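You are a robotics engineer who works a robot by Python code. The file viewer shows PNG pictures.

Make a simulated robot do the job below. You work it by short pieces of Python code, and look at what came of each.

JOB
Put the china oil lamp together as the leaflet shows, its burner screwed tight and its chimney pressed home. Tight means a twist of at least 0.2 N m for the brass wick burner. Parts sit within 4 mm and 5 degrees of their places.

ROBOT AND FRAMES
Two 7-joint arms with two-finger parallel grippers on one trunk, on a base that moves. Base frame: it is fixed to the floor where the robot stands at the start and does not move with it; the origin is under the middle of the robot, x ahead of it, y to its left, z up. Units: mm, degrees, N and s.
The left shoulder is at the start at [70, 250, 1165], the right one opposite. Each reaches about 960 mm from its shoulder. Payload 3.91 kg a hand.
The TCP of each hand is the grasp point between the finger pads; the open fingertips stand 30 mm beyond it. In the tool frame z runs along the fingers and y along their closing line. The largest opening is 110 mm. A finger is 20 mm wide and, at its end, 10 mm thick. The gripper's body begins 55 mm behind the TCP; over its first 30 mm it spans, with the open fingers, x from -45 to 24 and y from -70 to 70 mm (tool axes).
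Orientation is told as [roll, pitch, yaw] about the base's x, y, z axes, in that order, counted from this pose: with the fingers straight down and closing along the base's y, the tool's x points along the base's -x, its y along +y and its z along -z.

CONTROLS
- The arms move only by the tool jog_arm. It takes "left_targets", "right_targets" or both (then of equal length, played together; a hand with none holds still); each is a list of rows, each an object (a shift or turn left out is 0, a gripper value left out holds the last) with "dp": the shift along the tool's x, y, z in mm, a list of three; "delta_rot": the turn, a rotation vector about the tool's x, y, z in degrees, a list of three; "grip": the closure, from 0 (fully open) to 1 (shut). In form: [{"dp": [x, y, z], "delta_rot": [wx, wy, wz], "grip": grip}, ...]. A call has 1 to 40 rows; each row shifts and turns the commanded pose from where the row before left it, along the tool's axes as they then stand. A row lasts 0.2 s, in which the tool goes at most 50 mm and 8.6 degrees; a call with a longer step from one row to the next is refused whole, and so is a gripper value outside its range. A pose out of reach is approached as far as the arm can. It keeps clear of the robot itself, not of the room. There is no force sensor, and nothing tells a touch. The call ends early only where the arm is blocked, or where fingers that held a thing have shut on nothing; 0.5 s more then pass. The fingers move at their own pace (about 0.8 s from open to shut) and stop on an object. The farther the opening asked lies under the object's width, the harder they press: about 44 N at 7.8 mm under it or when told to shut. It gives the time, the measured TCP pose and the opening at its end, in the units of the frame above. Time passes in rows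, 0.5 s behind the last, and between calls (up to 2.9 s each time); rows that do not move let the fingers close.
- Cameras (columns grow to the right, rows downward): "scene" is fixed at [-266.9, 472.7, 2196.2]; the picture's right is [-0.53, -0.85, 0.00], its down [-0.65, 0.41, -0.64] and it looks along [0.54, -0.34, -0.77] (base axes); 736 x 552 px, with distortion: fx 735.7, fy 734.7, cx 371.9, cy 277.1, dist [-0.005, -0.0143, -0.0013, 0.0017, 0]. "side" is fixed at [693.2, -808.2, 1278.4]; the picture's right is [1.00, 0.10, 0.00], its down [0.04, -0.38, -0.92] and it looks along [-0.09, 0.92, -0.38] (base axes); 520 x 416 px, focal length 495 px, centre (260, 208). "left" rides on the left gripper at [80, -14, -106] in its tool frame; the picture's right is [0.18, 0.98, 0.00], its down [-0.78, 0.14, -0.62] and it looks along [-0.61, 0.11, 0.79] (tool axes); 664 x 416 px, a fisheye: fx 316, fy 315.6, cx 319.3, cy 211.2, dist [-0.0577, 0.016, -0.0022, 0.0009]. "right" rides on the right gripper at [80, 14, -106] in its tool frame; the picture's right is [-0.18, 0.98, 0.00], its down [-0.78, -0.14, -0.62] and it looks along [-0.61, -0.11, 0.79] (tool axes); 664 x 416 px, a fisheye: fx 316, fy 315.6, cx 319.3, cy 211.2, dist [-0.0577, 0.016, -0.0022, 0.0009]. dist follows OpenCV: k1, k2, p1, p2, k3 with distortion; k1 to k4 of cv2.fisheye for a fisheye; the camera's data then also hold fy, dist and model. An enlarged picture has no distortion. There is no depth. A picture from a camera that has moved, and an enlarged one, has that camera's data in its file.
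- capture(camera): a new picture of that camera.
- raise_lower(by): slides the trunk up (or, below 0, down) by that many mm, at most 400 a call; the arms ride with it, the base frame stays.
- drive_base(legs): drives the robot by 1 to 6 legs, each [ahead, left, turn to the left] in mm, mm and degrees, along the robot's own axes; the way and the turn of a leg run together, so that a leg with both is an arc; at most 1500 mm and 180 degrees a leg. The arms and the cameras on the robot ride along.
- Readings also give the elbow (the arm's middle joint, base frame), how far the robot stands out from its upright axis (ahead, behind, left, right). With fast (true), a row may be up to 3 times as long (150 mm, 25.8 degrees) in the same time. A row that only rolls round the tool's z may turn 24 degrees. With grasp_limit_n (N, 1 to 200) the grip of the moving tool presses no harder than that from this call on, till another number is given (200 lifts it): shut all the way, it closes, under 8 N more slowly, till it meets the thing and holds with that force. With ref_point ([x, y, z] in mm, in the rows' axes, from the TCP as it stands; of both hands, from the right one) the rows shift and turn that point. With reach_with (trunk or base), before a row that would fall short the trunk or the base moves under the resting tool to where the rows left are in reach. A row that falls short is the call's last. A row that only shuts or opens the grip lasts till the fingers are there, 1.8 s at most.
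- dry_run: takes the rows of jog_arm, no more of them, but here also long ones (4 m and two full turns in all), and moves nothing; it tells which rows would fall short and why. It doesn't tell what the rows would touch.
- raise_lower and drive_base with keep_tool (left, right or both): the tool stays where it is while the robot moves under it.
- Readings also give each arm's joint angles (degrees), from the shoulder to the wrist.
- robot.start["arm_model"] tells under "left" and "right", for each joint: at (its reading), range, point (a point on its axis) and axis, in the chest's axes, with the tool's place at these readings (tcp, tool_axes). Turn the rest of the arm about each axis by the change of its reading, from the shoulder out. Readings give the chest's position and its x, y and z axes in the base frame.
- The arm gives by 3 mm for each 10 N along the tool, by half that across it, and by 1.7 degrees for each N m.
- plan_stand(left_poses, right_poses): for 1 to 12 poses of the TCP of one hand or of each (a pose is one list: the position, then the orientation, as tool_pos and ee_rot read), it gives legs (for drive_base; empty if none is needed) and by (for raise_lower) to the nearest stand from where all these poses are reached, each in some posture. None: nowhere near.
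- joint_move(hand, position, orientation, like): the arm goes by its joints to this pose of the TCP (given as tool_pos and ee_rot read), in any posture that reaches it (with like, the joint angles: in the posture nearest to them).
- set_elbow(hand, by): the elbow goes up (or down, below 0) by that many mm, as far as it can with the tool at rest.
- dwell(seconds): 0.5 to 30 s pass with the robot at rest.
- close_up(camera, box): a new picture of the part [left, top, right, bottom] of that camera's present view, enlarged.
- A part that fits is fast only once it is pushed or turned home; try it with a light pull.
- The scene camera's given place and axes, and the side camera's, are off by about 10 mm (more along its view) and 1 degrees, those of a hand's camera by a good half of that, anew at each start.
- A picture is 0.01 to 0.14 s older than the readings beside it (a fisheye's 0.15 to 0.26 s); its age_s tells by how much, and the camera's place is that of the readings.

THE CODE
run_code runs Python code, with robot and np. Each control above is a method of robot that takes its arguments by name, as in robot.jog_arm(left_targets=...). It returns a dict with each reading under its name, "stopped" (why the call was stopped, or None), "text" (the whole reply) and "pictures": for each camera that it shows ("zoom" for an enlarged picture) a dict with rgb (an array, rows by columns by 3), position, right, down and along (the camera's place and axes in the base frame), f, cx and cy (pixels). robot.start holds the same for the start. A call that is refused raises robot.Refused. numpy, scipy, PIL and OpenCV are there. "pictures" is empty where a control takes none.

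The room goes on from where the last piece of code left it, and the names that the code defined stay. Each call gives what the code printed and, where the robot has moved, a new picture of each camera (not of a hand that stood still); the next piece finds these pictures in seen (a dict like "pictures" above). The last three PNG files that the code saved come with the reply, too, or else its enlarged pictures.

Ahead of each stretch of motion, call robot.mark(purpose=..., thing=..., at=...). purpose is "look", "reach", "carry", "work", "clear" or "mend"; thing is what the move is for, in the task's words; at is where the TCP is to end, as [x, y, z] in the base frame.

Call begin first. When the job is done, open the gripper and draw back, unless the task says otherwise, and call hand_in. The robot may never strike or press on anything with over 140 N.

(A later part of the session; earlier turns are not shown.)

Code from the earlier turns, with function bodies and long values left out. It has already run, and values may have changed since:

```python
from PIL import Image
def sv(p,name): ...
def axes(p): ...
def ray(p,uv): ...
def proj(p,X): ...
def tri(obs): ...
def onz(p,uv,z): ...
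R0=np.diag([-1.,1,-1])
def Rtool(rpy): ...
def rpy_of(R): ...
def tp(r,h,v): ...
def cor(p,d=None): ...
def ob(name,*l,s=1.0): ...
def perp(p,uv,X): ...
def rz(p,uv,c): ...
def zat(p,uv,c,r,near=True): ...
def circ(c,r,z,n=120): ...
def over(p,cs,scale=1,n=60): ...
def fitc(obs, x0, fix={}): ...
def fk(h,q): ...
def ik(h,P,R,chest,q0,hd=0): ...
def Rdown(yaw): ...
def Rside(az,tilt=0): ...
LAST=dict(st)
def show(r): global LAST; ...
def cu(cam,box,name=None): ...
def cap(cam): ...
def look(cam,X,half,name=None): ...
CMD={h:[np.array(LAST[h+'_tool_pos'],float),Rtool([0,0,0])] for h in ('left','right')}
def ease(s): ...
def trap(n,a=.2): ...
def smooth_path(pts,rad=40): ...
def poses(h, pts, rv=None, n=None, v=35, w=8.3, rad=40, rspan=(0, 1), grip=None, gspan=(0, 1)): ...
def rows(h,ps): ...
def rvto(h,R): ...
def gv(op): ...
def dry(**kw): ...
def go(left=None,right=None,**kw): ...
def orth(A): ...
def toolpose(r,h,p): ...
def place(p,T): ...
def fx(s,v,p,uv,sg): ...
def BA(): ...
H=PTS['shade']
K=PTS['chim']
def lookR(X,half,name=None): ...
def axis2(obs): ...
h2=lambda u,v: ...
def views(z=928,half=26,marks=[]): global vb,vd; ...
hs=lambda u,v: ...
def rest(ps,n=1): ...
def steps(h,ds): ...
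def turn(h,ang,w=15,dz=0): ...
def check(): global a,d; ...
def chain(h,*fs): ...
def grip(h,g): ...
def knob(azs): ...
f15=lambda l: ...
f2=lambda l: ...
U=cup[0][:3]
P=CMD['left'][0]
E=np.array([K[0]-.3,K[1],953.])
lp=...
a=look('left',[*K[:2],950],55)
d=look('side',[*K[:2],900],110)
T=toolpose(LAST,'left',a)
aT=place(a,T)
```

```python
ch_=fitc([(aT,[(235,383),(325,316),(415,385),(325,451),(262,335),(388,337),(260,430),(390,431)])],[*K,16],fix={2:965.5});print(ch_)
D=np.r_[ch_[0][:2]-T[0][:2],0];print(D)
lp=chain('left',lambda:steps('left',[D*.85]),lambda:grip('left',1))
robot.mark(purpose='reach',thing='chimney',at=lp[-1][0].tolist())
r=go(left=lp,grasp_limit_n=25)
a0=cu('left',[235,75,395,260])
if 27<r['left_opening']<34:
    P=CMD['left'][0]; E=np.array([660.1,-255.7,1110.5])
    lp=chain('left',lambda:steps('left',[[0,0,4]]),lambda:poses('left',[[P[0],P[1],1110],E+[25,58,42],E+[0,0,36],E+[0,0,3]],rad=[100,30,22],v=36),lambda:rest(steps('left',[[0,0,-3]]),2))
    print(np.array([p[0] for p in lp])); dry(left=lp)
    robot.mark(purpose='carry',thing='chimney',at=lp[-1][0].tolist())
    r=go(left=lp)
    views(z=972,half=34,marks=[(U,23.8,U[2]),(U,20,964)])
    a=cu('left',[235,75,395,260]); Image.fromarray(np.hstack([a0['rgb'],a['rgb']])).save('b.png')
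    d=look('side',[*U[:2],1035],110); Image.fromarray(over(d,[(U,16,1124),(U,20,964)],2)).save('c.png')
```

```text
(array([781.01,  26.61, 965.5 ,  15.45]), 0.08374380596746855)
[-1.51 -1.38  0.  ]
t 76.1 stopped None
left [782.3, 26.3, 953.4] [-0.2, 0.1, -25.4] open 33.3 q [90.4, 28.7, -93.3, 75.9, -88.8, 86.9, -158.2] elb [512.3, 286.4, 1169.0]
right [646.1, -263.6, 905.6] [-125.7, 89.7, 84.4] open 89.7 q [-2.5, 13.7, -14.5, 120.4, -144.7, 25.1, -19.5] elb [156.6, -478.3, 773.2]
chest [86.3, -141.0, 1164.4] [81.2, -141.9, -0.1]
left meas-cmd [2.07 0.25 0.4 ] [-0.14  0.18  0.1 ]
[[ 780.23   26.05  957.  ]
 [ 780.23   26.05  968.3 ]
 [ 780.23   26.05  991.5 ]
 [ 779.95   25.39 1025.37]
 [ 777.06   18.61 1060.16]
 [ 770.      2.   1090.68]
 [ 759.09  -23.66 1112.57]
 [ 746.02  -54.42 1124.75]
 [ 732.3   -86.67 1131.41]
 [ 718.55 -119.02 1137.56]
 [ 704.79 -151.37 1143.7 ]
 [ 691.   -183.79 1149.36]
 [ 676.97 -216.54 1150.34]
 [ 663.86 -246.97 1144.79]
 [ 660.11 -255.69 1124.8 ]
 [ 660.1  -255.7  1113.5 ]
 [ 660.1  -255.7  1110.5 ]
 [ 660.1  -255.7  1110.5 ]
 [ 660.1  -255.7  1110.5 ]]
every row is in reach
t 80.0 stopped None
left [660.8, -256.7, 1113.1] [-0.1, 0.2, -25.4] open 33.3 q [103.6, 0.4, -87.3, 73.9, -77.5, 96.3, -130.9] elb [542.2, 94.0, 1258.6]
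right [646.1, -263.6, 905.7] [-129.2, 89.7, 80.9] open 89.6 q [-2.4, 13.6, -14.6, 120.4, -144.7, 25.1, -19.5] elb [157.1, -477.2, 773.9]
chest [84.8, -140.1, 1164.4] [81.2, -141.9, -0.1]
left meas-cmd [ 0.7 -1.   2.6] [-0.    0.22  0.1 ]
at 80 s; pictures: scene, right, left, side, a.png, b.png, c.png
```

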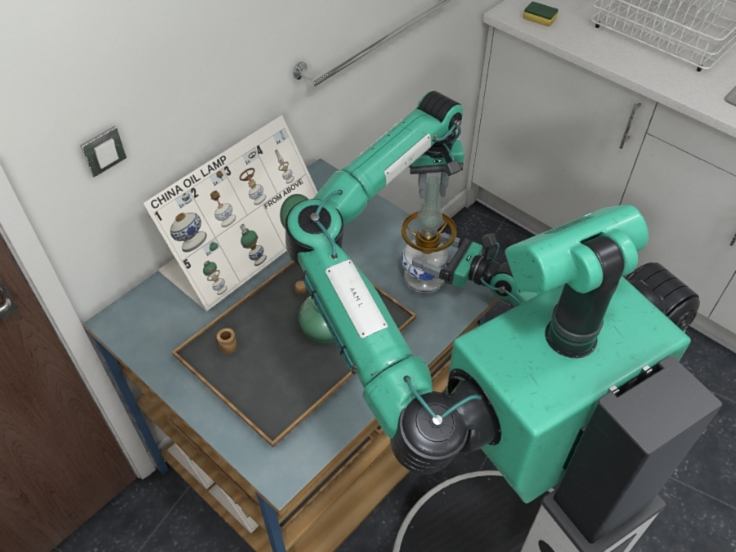

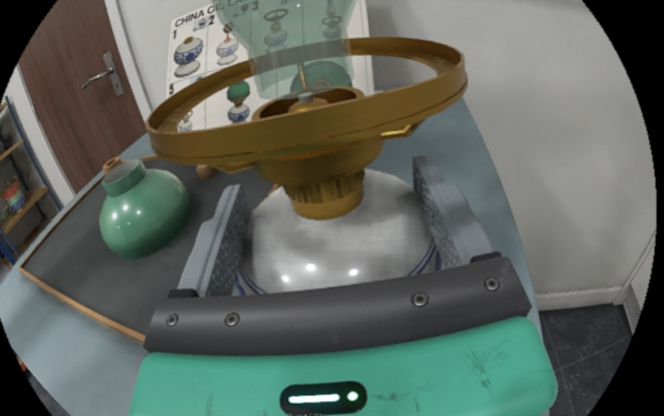

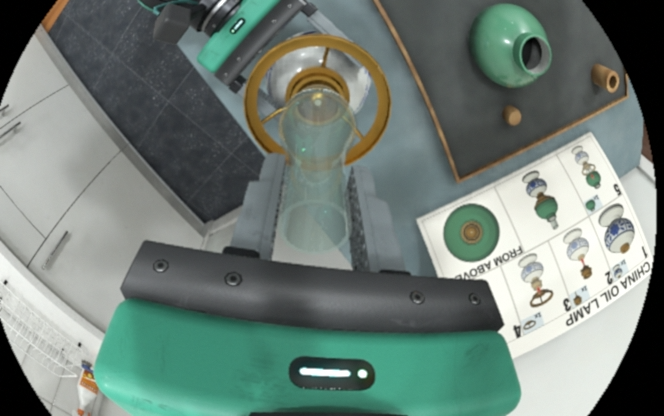

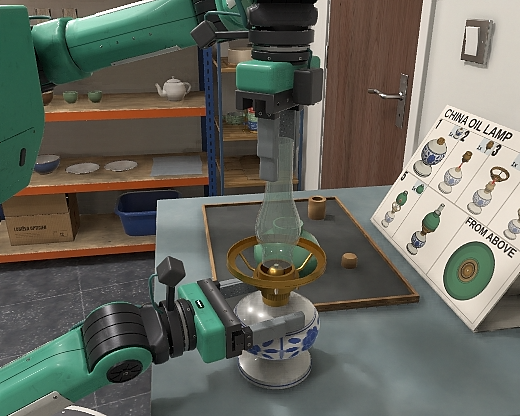

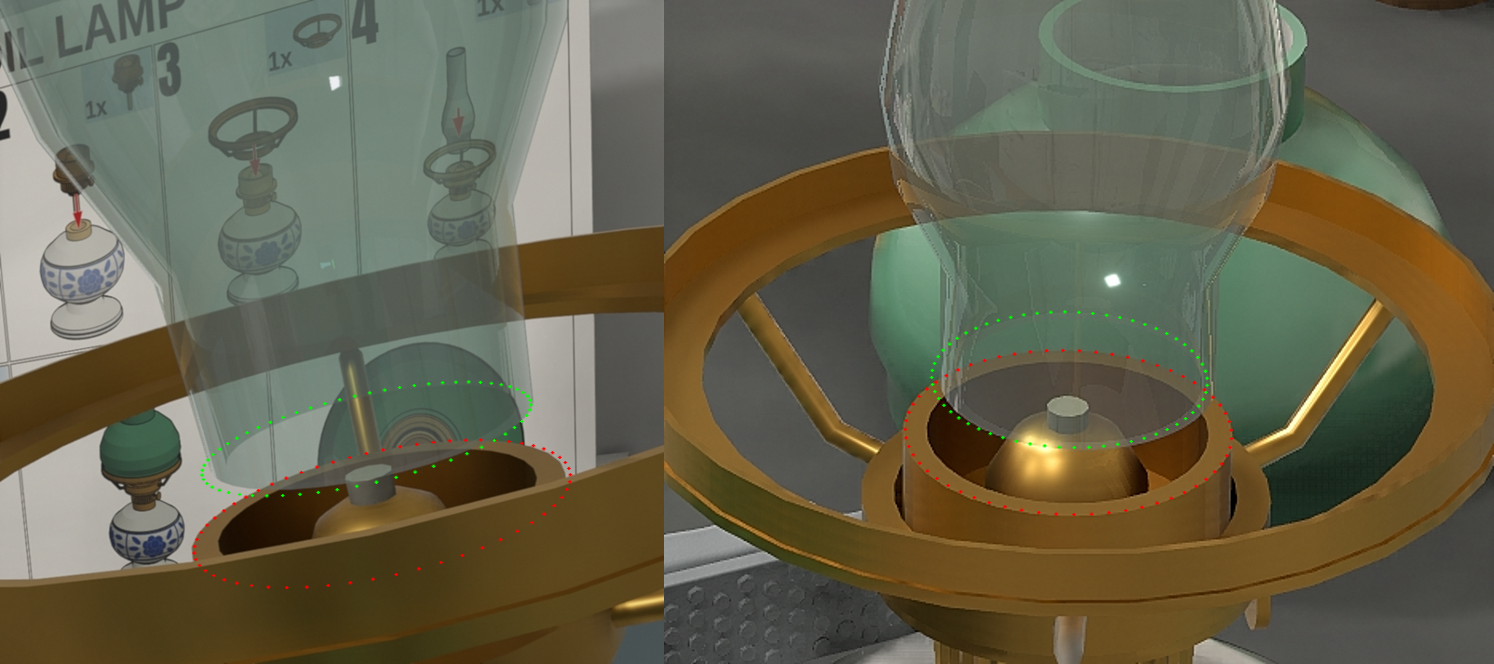

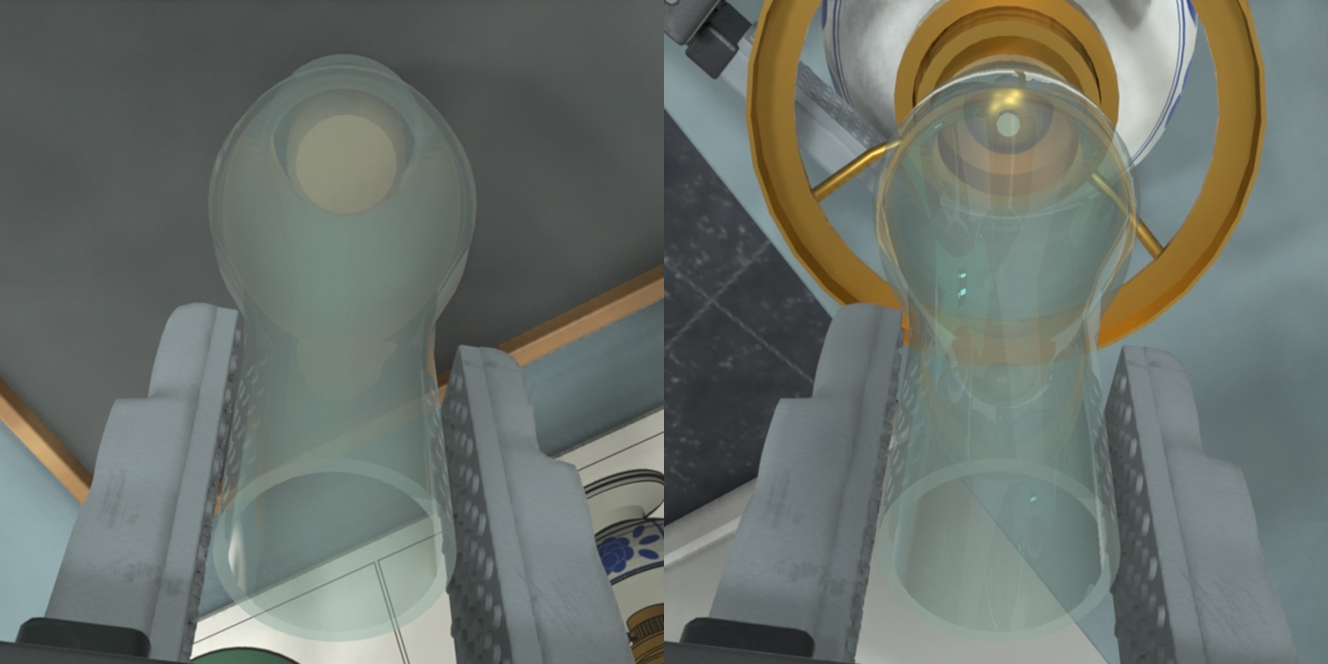

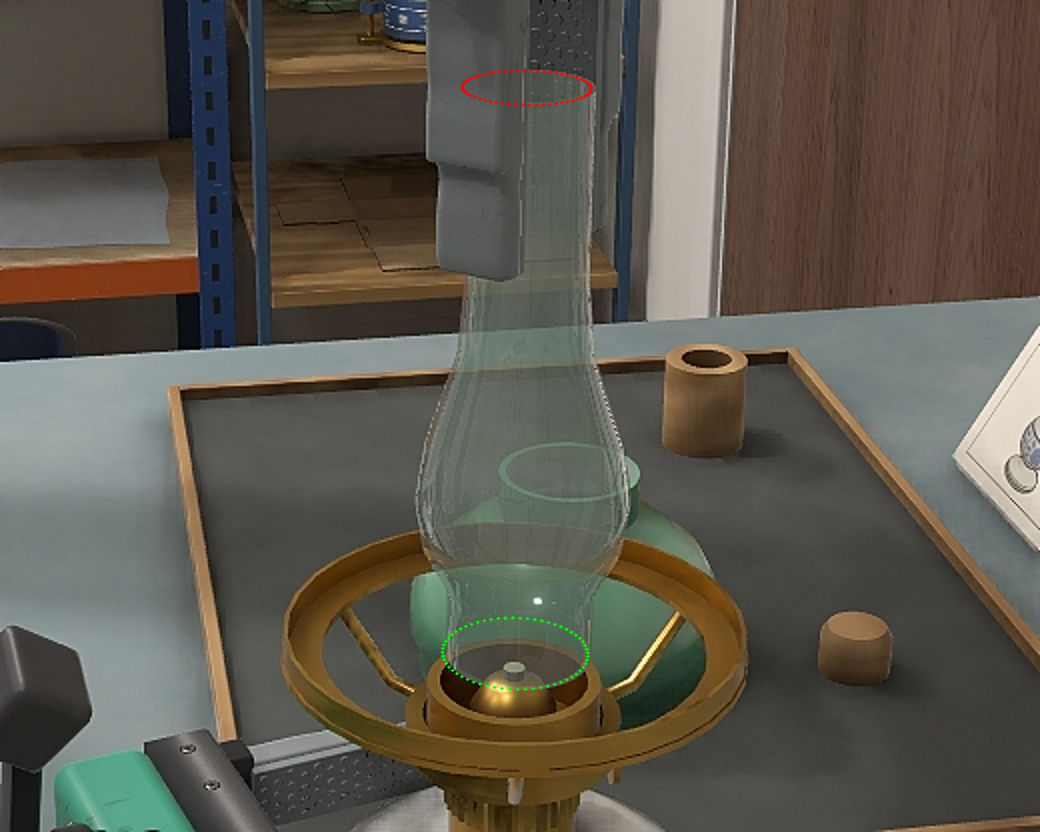

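```python
c1=axis2([(vb,(213,465),(532,397)),(vd,hs(941,375),hs(1215,378))]);print('foot',c1)
print('foot up',axis2([(vb,(163,290),(514,225)),(vd,hs(940,285),hs(1220,288))]))
c0=axis2([(vb,(194,551),(569,472)),(vd,hs(903,432),hs(1232,437))]);print('cup',c0)
print('cup in',axis2([(vb,(218,545),(536,476)),(vd,hs(926,432),hs(1208,436))]),axis2([(vb,(346,480),(393,473)),(vd,hs(1047,412),hs(1089,412))]))
print(zat(vb,(380,472),c1[0],19.7),zat(vd,hs(1077,448),c1[0],19.7),c1[0]-c0[0])
```

```text
foot (array([ 662.  , -255.23]), [19.44, 19.85], array([0., 0.]))
foot up (array([ 662.02, -255.42]), [19.27, 20.09], array([0., 0.]))
cup (array([ 660.63, -255.06]), [23.64, 23.98], array([0., 0.]))
cup in (array([ 660.53, -254.53]), [20.2, 20.58], array([ 0., -0.])) (array([ 660.63, -254.53]), [2.92, 3.06], array([0., 0.]))
[ 645.9 -266.5  964.5] [ 663.3 -274.9  964. ] [ 1.37 -0.17]
at 80 s; pictures: none, as the robot has not moved
```

```python
lp=rest(steps('left',[[-1.0,.5,z] for z in (-2.5,-5.5,-7.5)]),2)
robot.mark(purpose='carry',thing='chimney',at=lp[-1][0].tolist())
r=go(left=lp)
views(z=972,half=34,marks=[(U,19.7,957)])
```

```text
t 81.1 stopped None
left [659.9, -255.3, 1105.6] [-0.2, 0.2, -25.4] open 33.3 q [103.0, 0.7, -87.7, 74.7, -78.0, 95.6, -130.5] elb [541.5, 95.5, 1255.4]
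right [646.1, -263.7, 905.7] [-126.9, 89.8, 83.3] open 89.6 q [-2.4, 13.7, -14.6, 120.4, -144.7, 25.1, -19.5] elb [157.1, -477.2, 773.9]
chest [84.8, -140.1, 1164.4] [81.2, -141.9, -0.1]
left meas-cmd [ 0.8 -0.1  2.6] [-0.09  0.27  0.1 ]
at 81 s; pictures: scene, left, side, a.png
```

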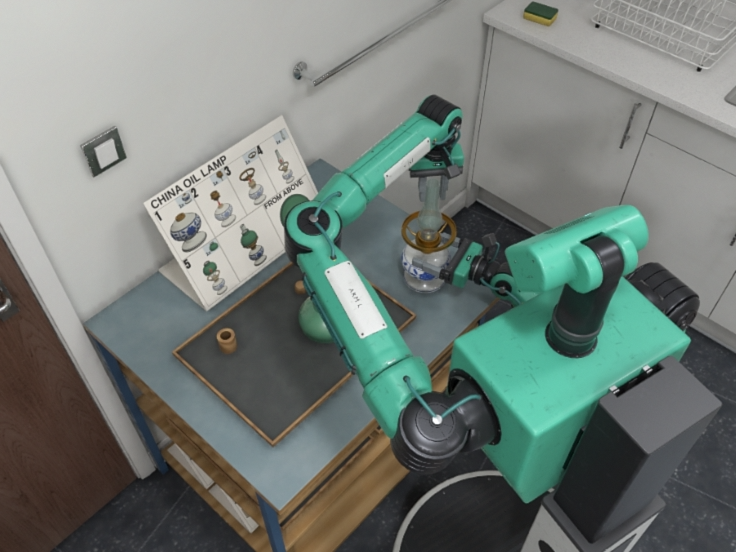

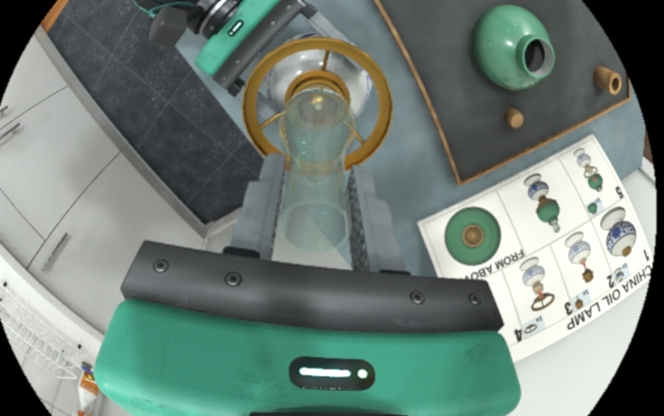

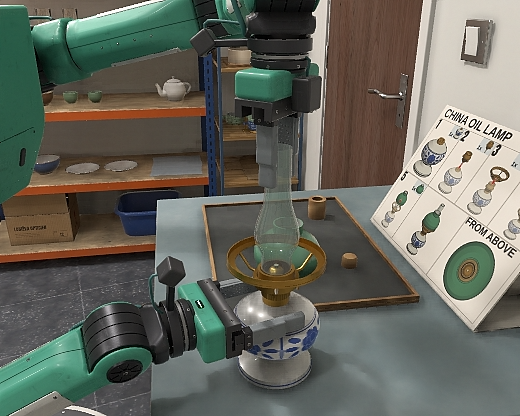

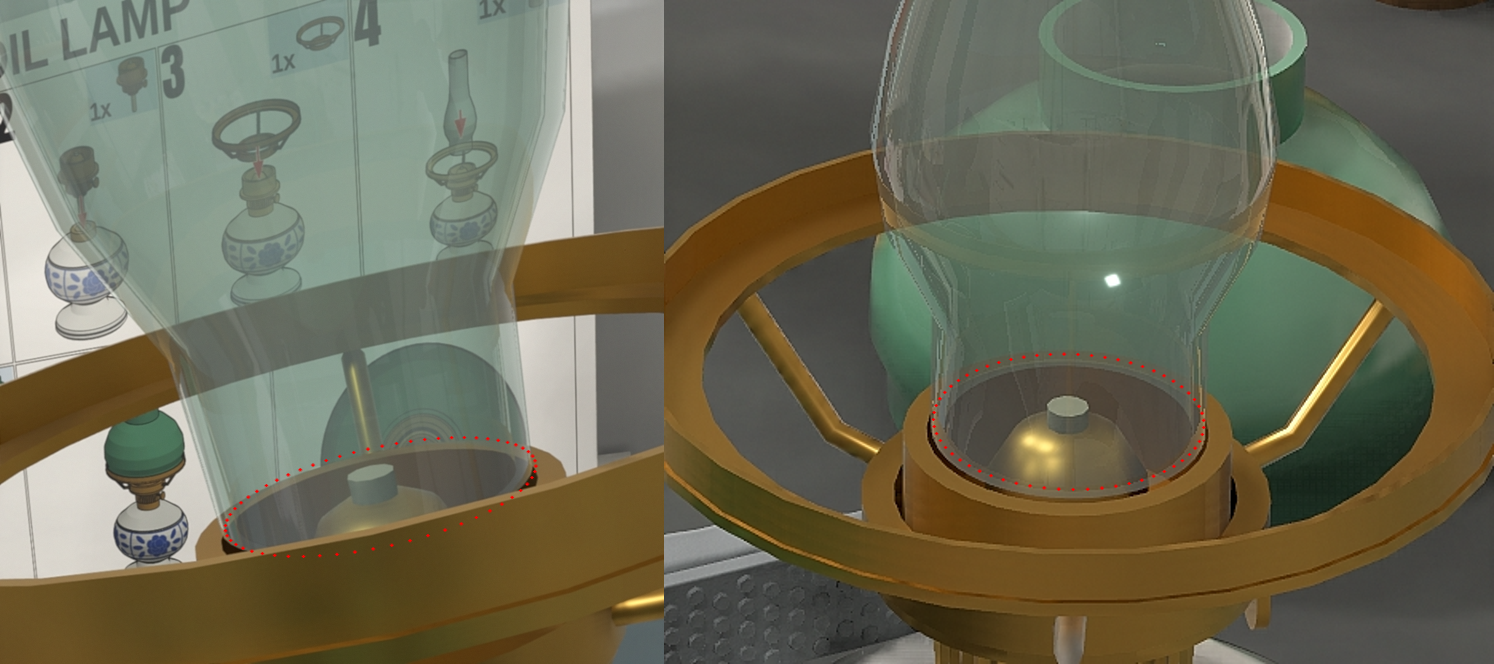

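```python
lp=rest(steps('left',[[-.1,0,z] for z in (-1.5,-3.5,-6.5,-10,-13.5,-16,-18)]),1)
robot.mark(purpose='work',thing='chimney',at=lp[-1][0].tolist())
r=go(left=lp)
def chk(zb):
    global a,d,d2
    views(z=972,half=34,marks=[(U,19.7,zb)])
    a=cu('left',[235,75,395,260]); d2=look('side',[*U[:2],1090],48)
    Image.fromarray(np.hstack([a['rgb'],over(d2,[(U,16,zb+160)],664/416)[:664]])).save('b.png')
chk(938.7)
```

```text
t 82.8 stopped None
left [659.8, -255.9, 1089.5] [-0.1, 0.1, -25.4] open 33.3 q [101.8, 1.0, -88.4, 75.7, -79.0, 94.5, -130.1] elb [543.2, 98.0, 1247.7]
right [646.0, -263.7, 905.7] [-126.4, 89.7, 83.8] open 89.7 q [-2.4, 13.7, -14.6, 120.3, -144.6, 25.1, -19.5] elb [153.4, -481.8, 775.1]
chest [84.7, -140.0, 1164.4] [81.2, -141.9, -0.1]
left meas-cmd [ 0.8 -0.7  4.5] [-0.05  0.13  0.1 ]
at 83 s; pictures: scene, left, side, a.png, b.png
```

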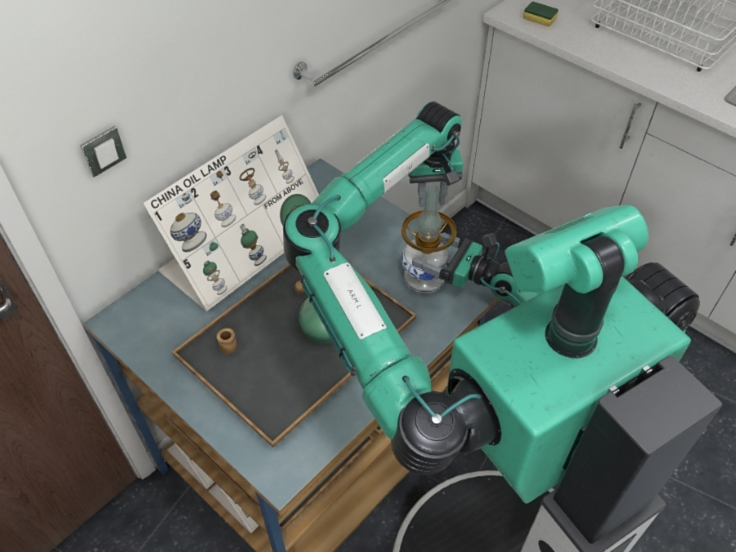

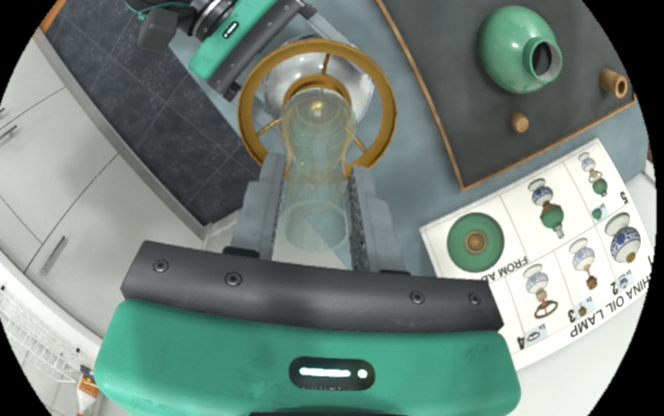

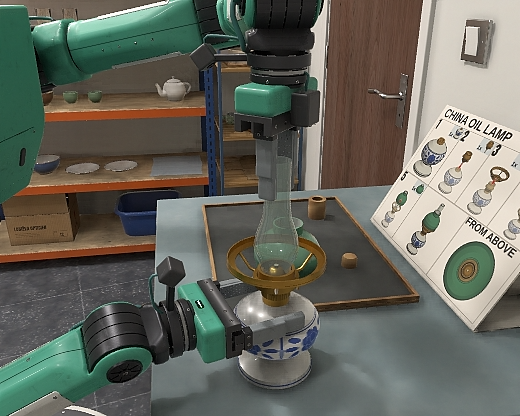

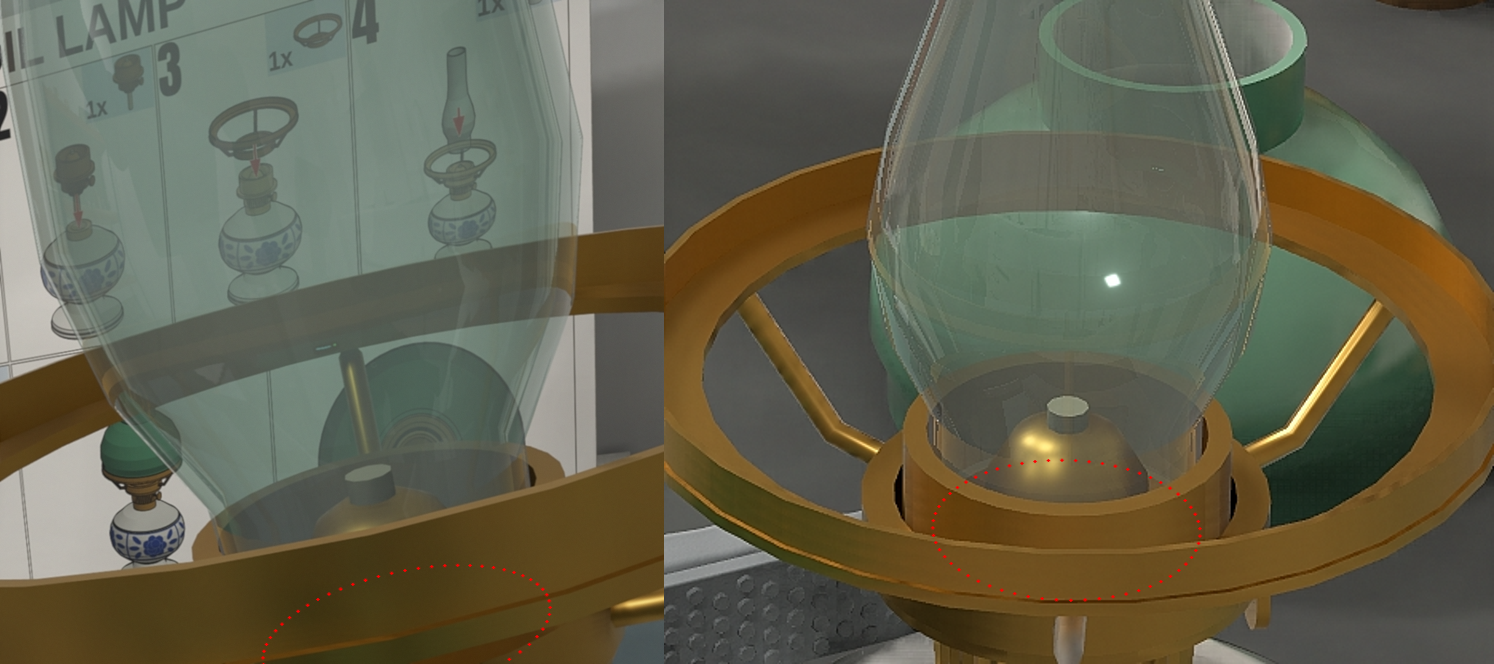

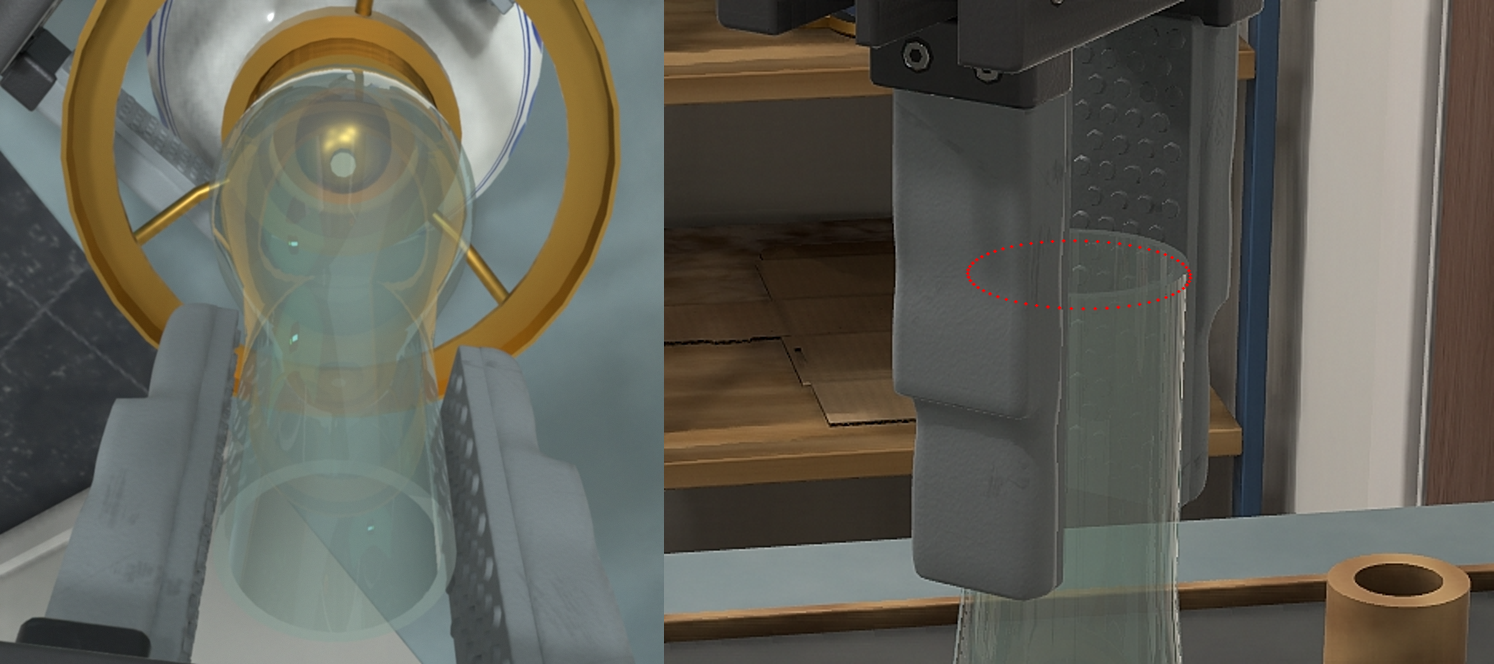

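```python
lp=rest(steps('left',[[0,0,z] for z in (-2.5,-5,-7,-9)]),2)
robot.mark(purpose='work',thing='chimney',at=lp[-1][0].tolist())
r=go(left=lp); chk(938.7)
```

```text
t 84.1 stopped None
left [658.8, -255.0, 1087.1] [-0.1, -0.2, -25.6] open 33.8 q [101.6, 1.1, -88.5, 75.8, -79.3, 94.2, -130.2] elb [545.7, 95.5, 1246.0]
right [645.9, -263.7, 905.7] [-131.7, 89.8, 78.4] open 89.7 q [-2.3, 13.7, -14.6, 120.1, -144.6, 25.0, -19.5] elb [154.3, -481.8, 774.5]
chest [84.0, -139.8, 1165.5] [81.2, -141.9, -0.1]
left meas-cmd [-0.2  0.2 11.1] [-0.18 -0.14 -0.1 ]
at 84 s; pictures: scene, right, side, a.png, b.png
```

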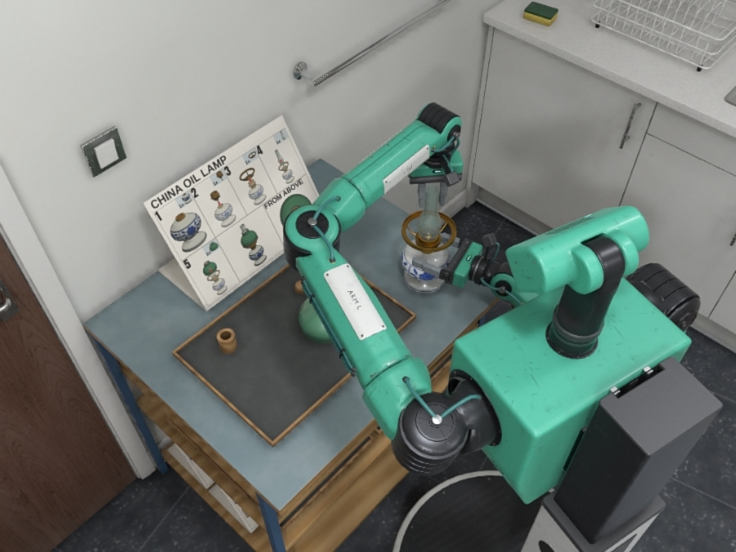

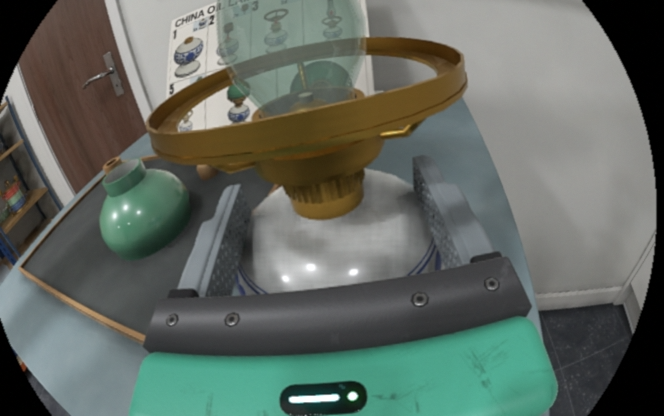

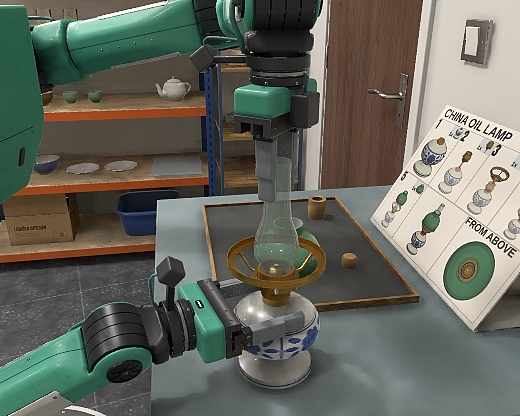

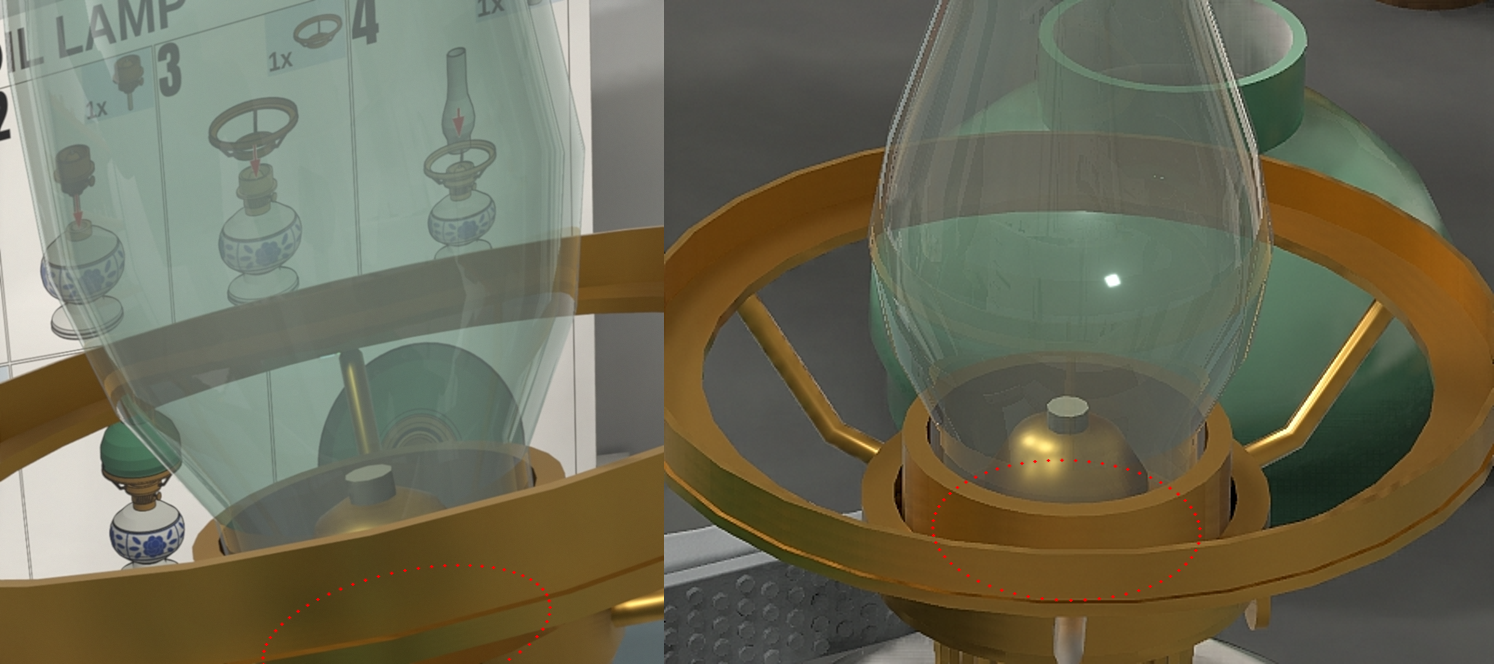

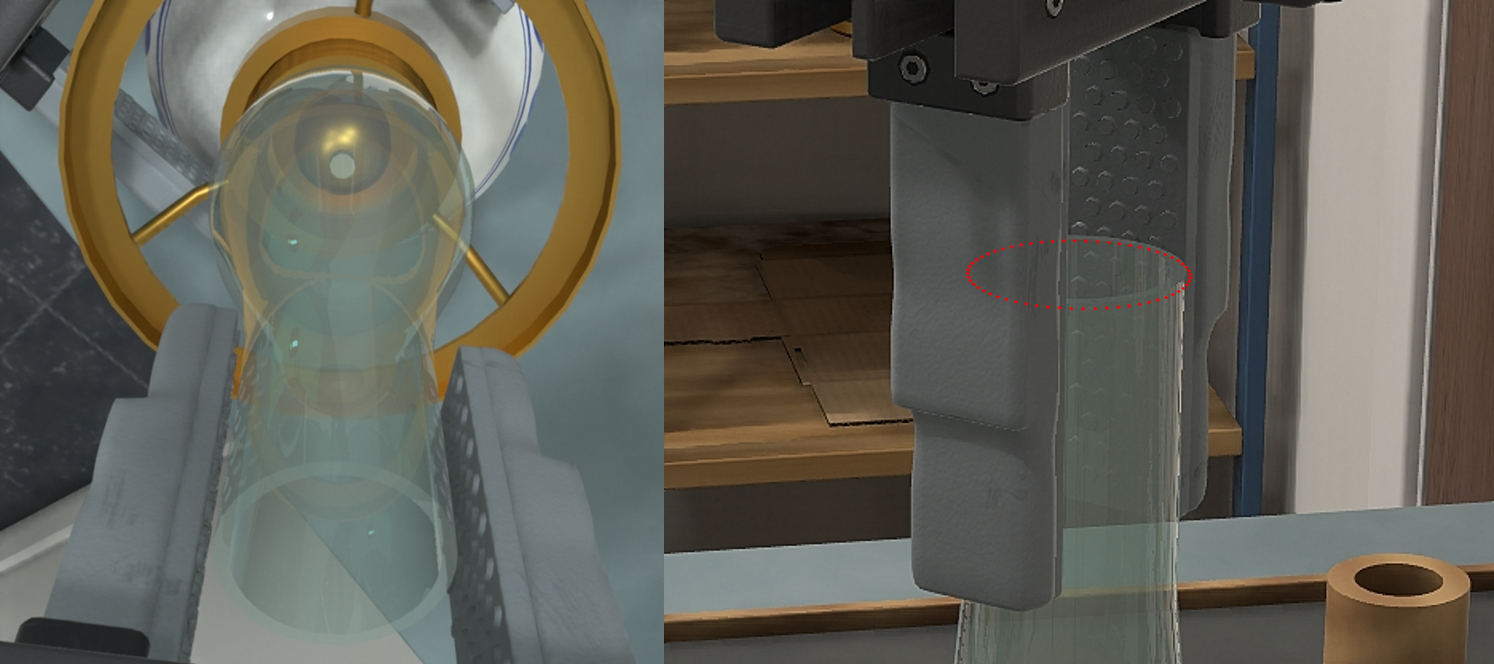

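```python
q=place(cu('left',[255,110,385,240]),(np.zeros(3),R0))
ci=fitc([(q,[(944-830,412),(1345-830,412),(1145-830,247),(1145-830,578)])],[0,0,-14,20.3],fix={3:20.3})[0]; print(ci,'cup depth',ci[2]-zat(q,(1145-830,492),ci,20.3,near=False)[2])
d2p=d2;vbp=vb
lp=rest(steps('left',[[0,0,z] for z in (3.5,7,9.3,10.7)]),2)
robot.mark(purpose='work',thing='chimney',at=lp[-1][0].tolist())
r=go(left=lp); chk(938.7)
```

```text
[  0.5   -0.01 -15.77  20.3 ] cup depth 15.530935201875948
t 85.4 stopped None
left [659.2, -255.1, 1087.0] [-0.1, 0.2, -25.5] open 33.5 q [101.6, 1.0, -88.4, 75.7, -79.0, 94.5, -130.2] elb [545.7, 95.5, 1246.0]
right [645.9, -263.7, 905.7] [-123.6, 89.7, 86.5] open 89.9 q [-2.4, 13.6, -14.5, 120.4, -144.7, 25.2, -19.4] elb [153.1, -479.6, 773.9]
chest [85.6, -139.5, 1165.0] [81.2, -141.8, -0.1]
left meas-cmd [0.2 0.1 0.3] [-0.    0.22  0.  ]
at 85 s; pictures: scene, right, side, a.png, b.png
```

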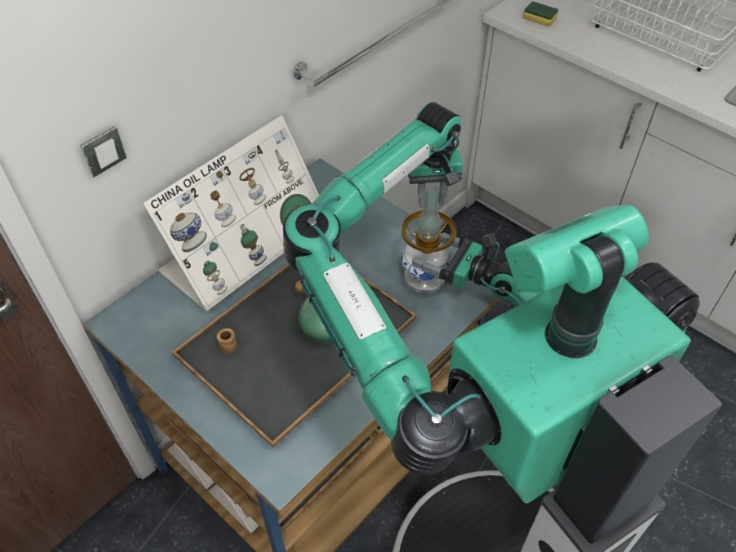

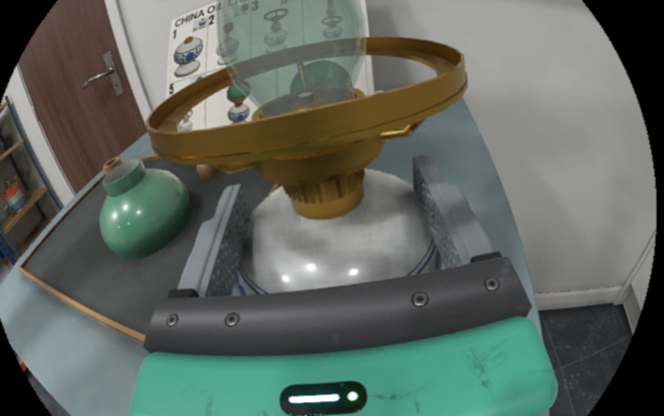

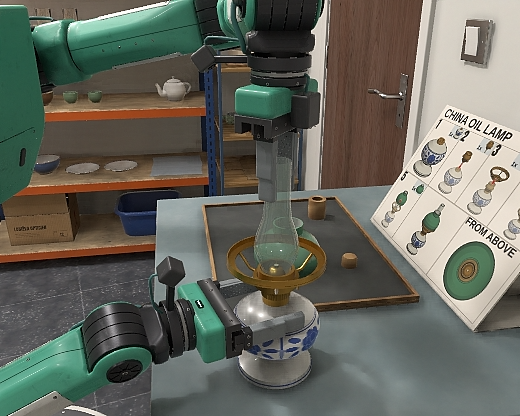

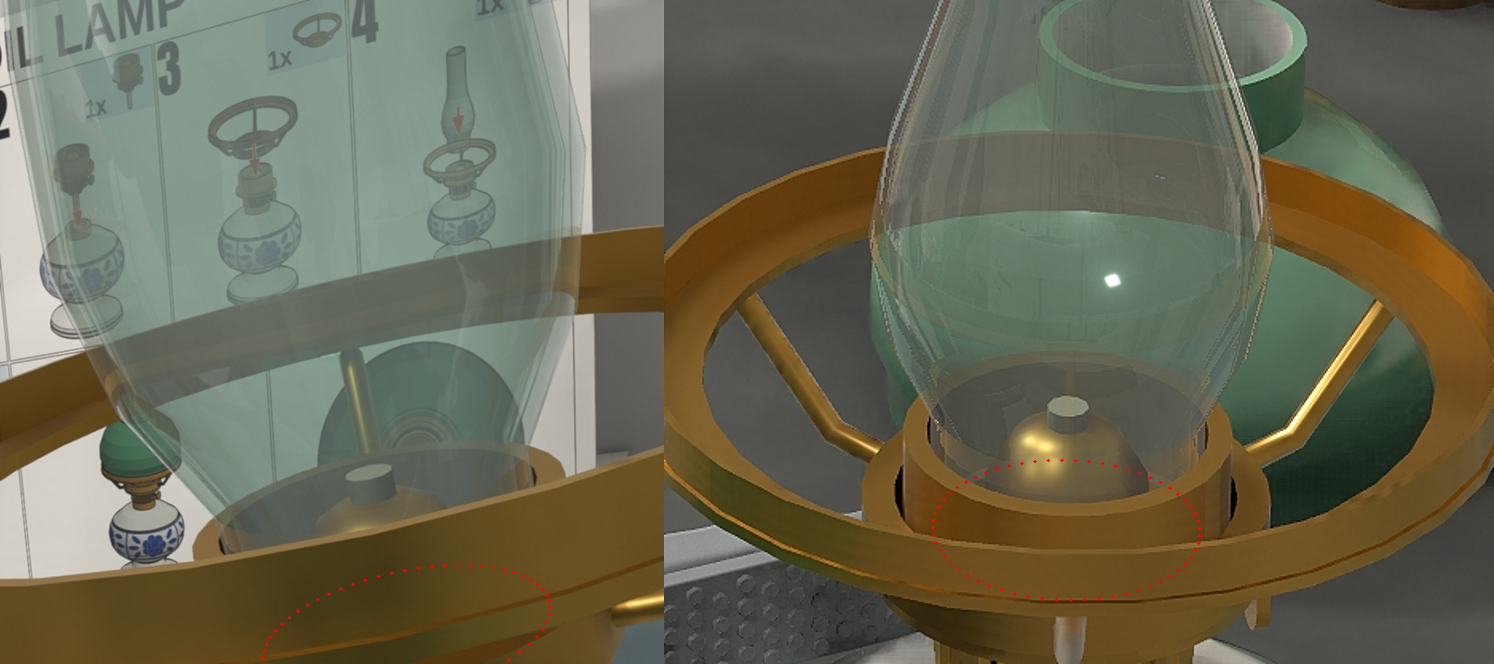

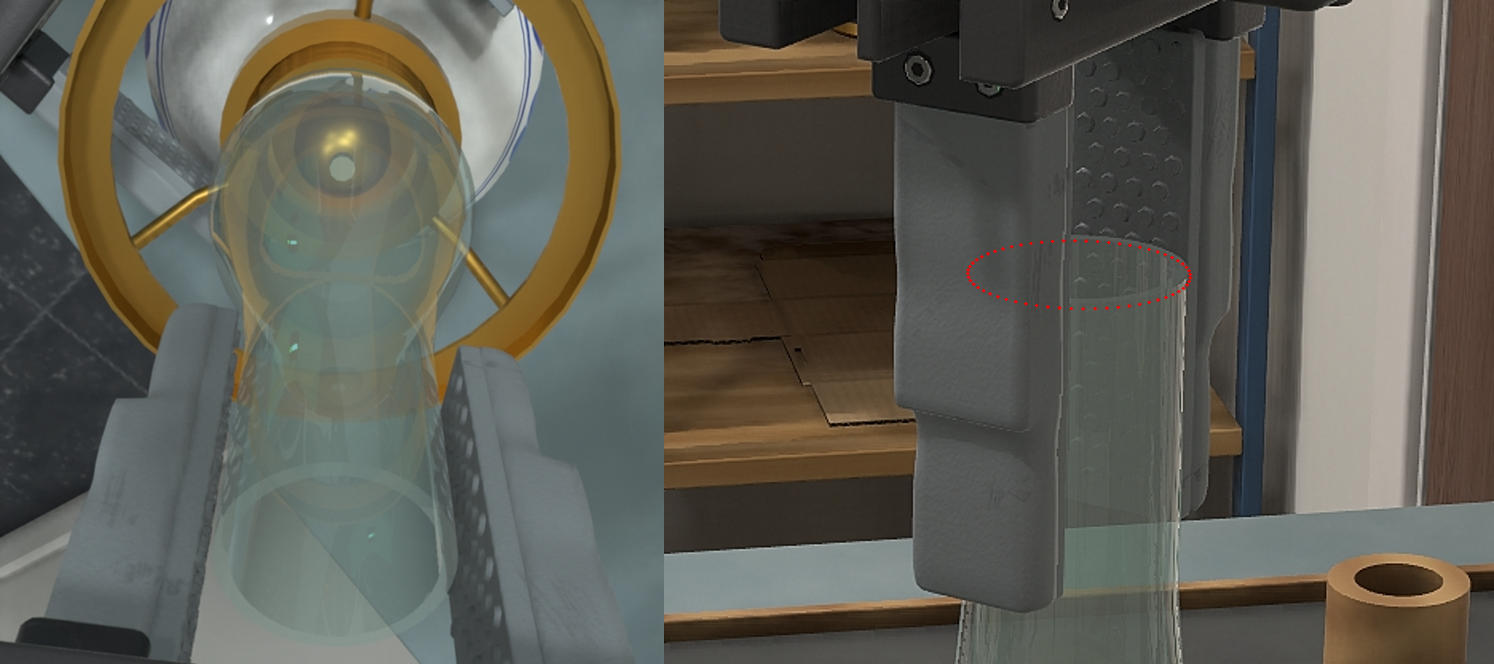

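```python
lp=rest(steps('left',[[0,0,1.3]]),1)
robot.mark(purpose='work',thing='chimney',at=lp[-1][0].tolist())
r=go(left=lp); chk(938.7)
d=look('side',H,70); Image.fromarray(over(d,[(H,28,891),(H,25,891)],1.5)).save('c.png')
```

```text
t 86.0 stopped None
left [658.5, -255.5, 1090.3] [-0.2, 0.3, -25.4] open 33.5 q [101.9, 0.9, -88.2, 75.5, -78.9, 94.7, -130.1] elb [544.4, 98.1, 1249.0]
right [645.9, -263.7, 905.7] [-127.5, 89.7, 82.6] open 89.9 q [-2.4, 13.6, -14.6, 120.4, -144.7, 25.1, -19.5] elb [153.1, -479.6, 773.9]
chest [85.4, -139.6, 1165.2] [81.2, -141.9, -0.1]
left meas-cmd [-0.5 -0.3  2.3] [-0.05  0.36  0.1 ]
at 86 s; pictures: scene, right, left, side, a.png, b.png, c.png
```

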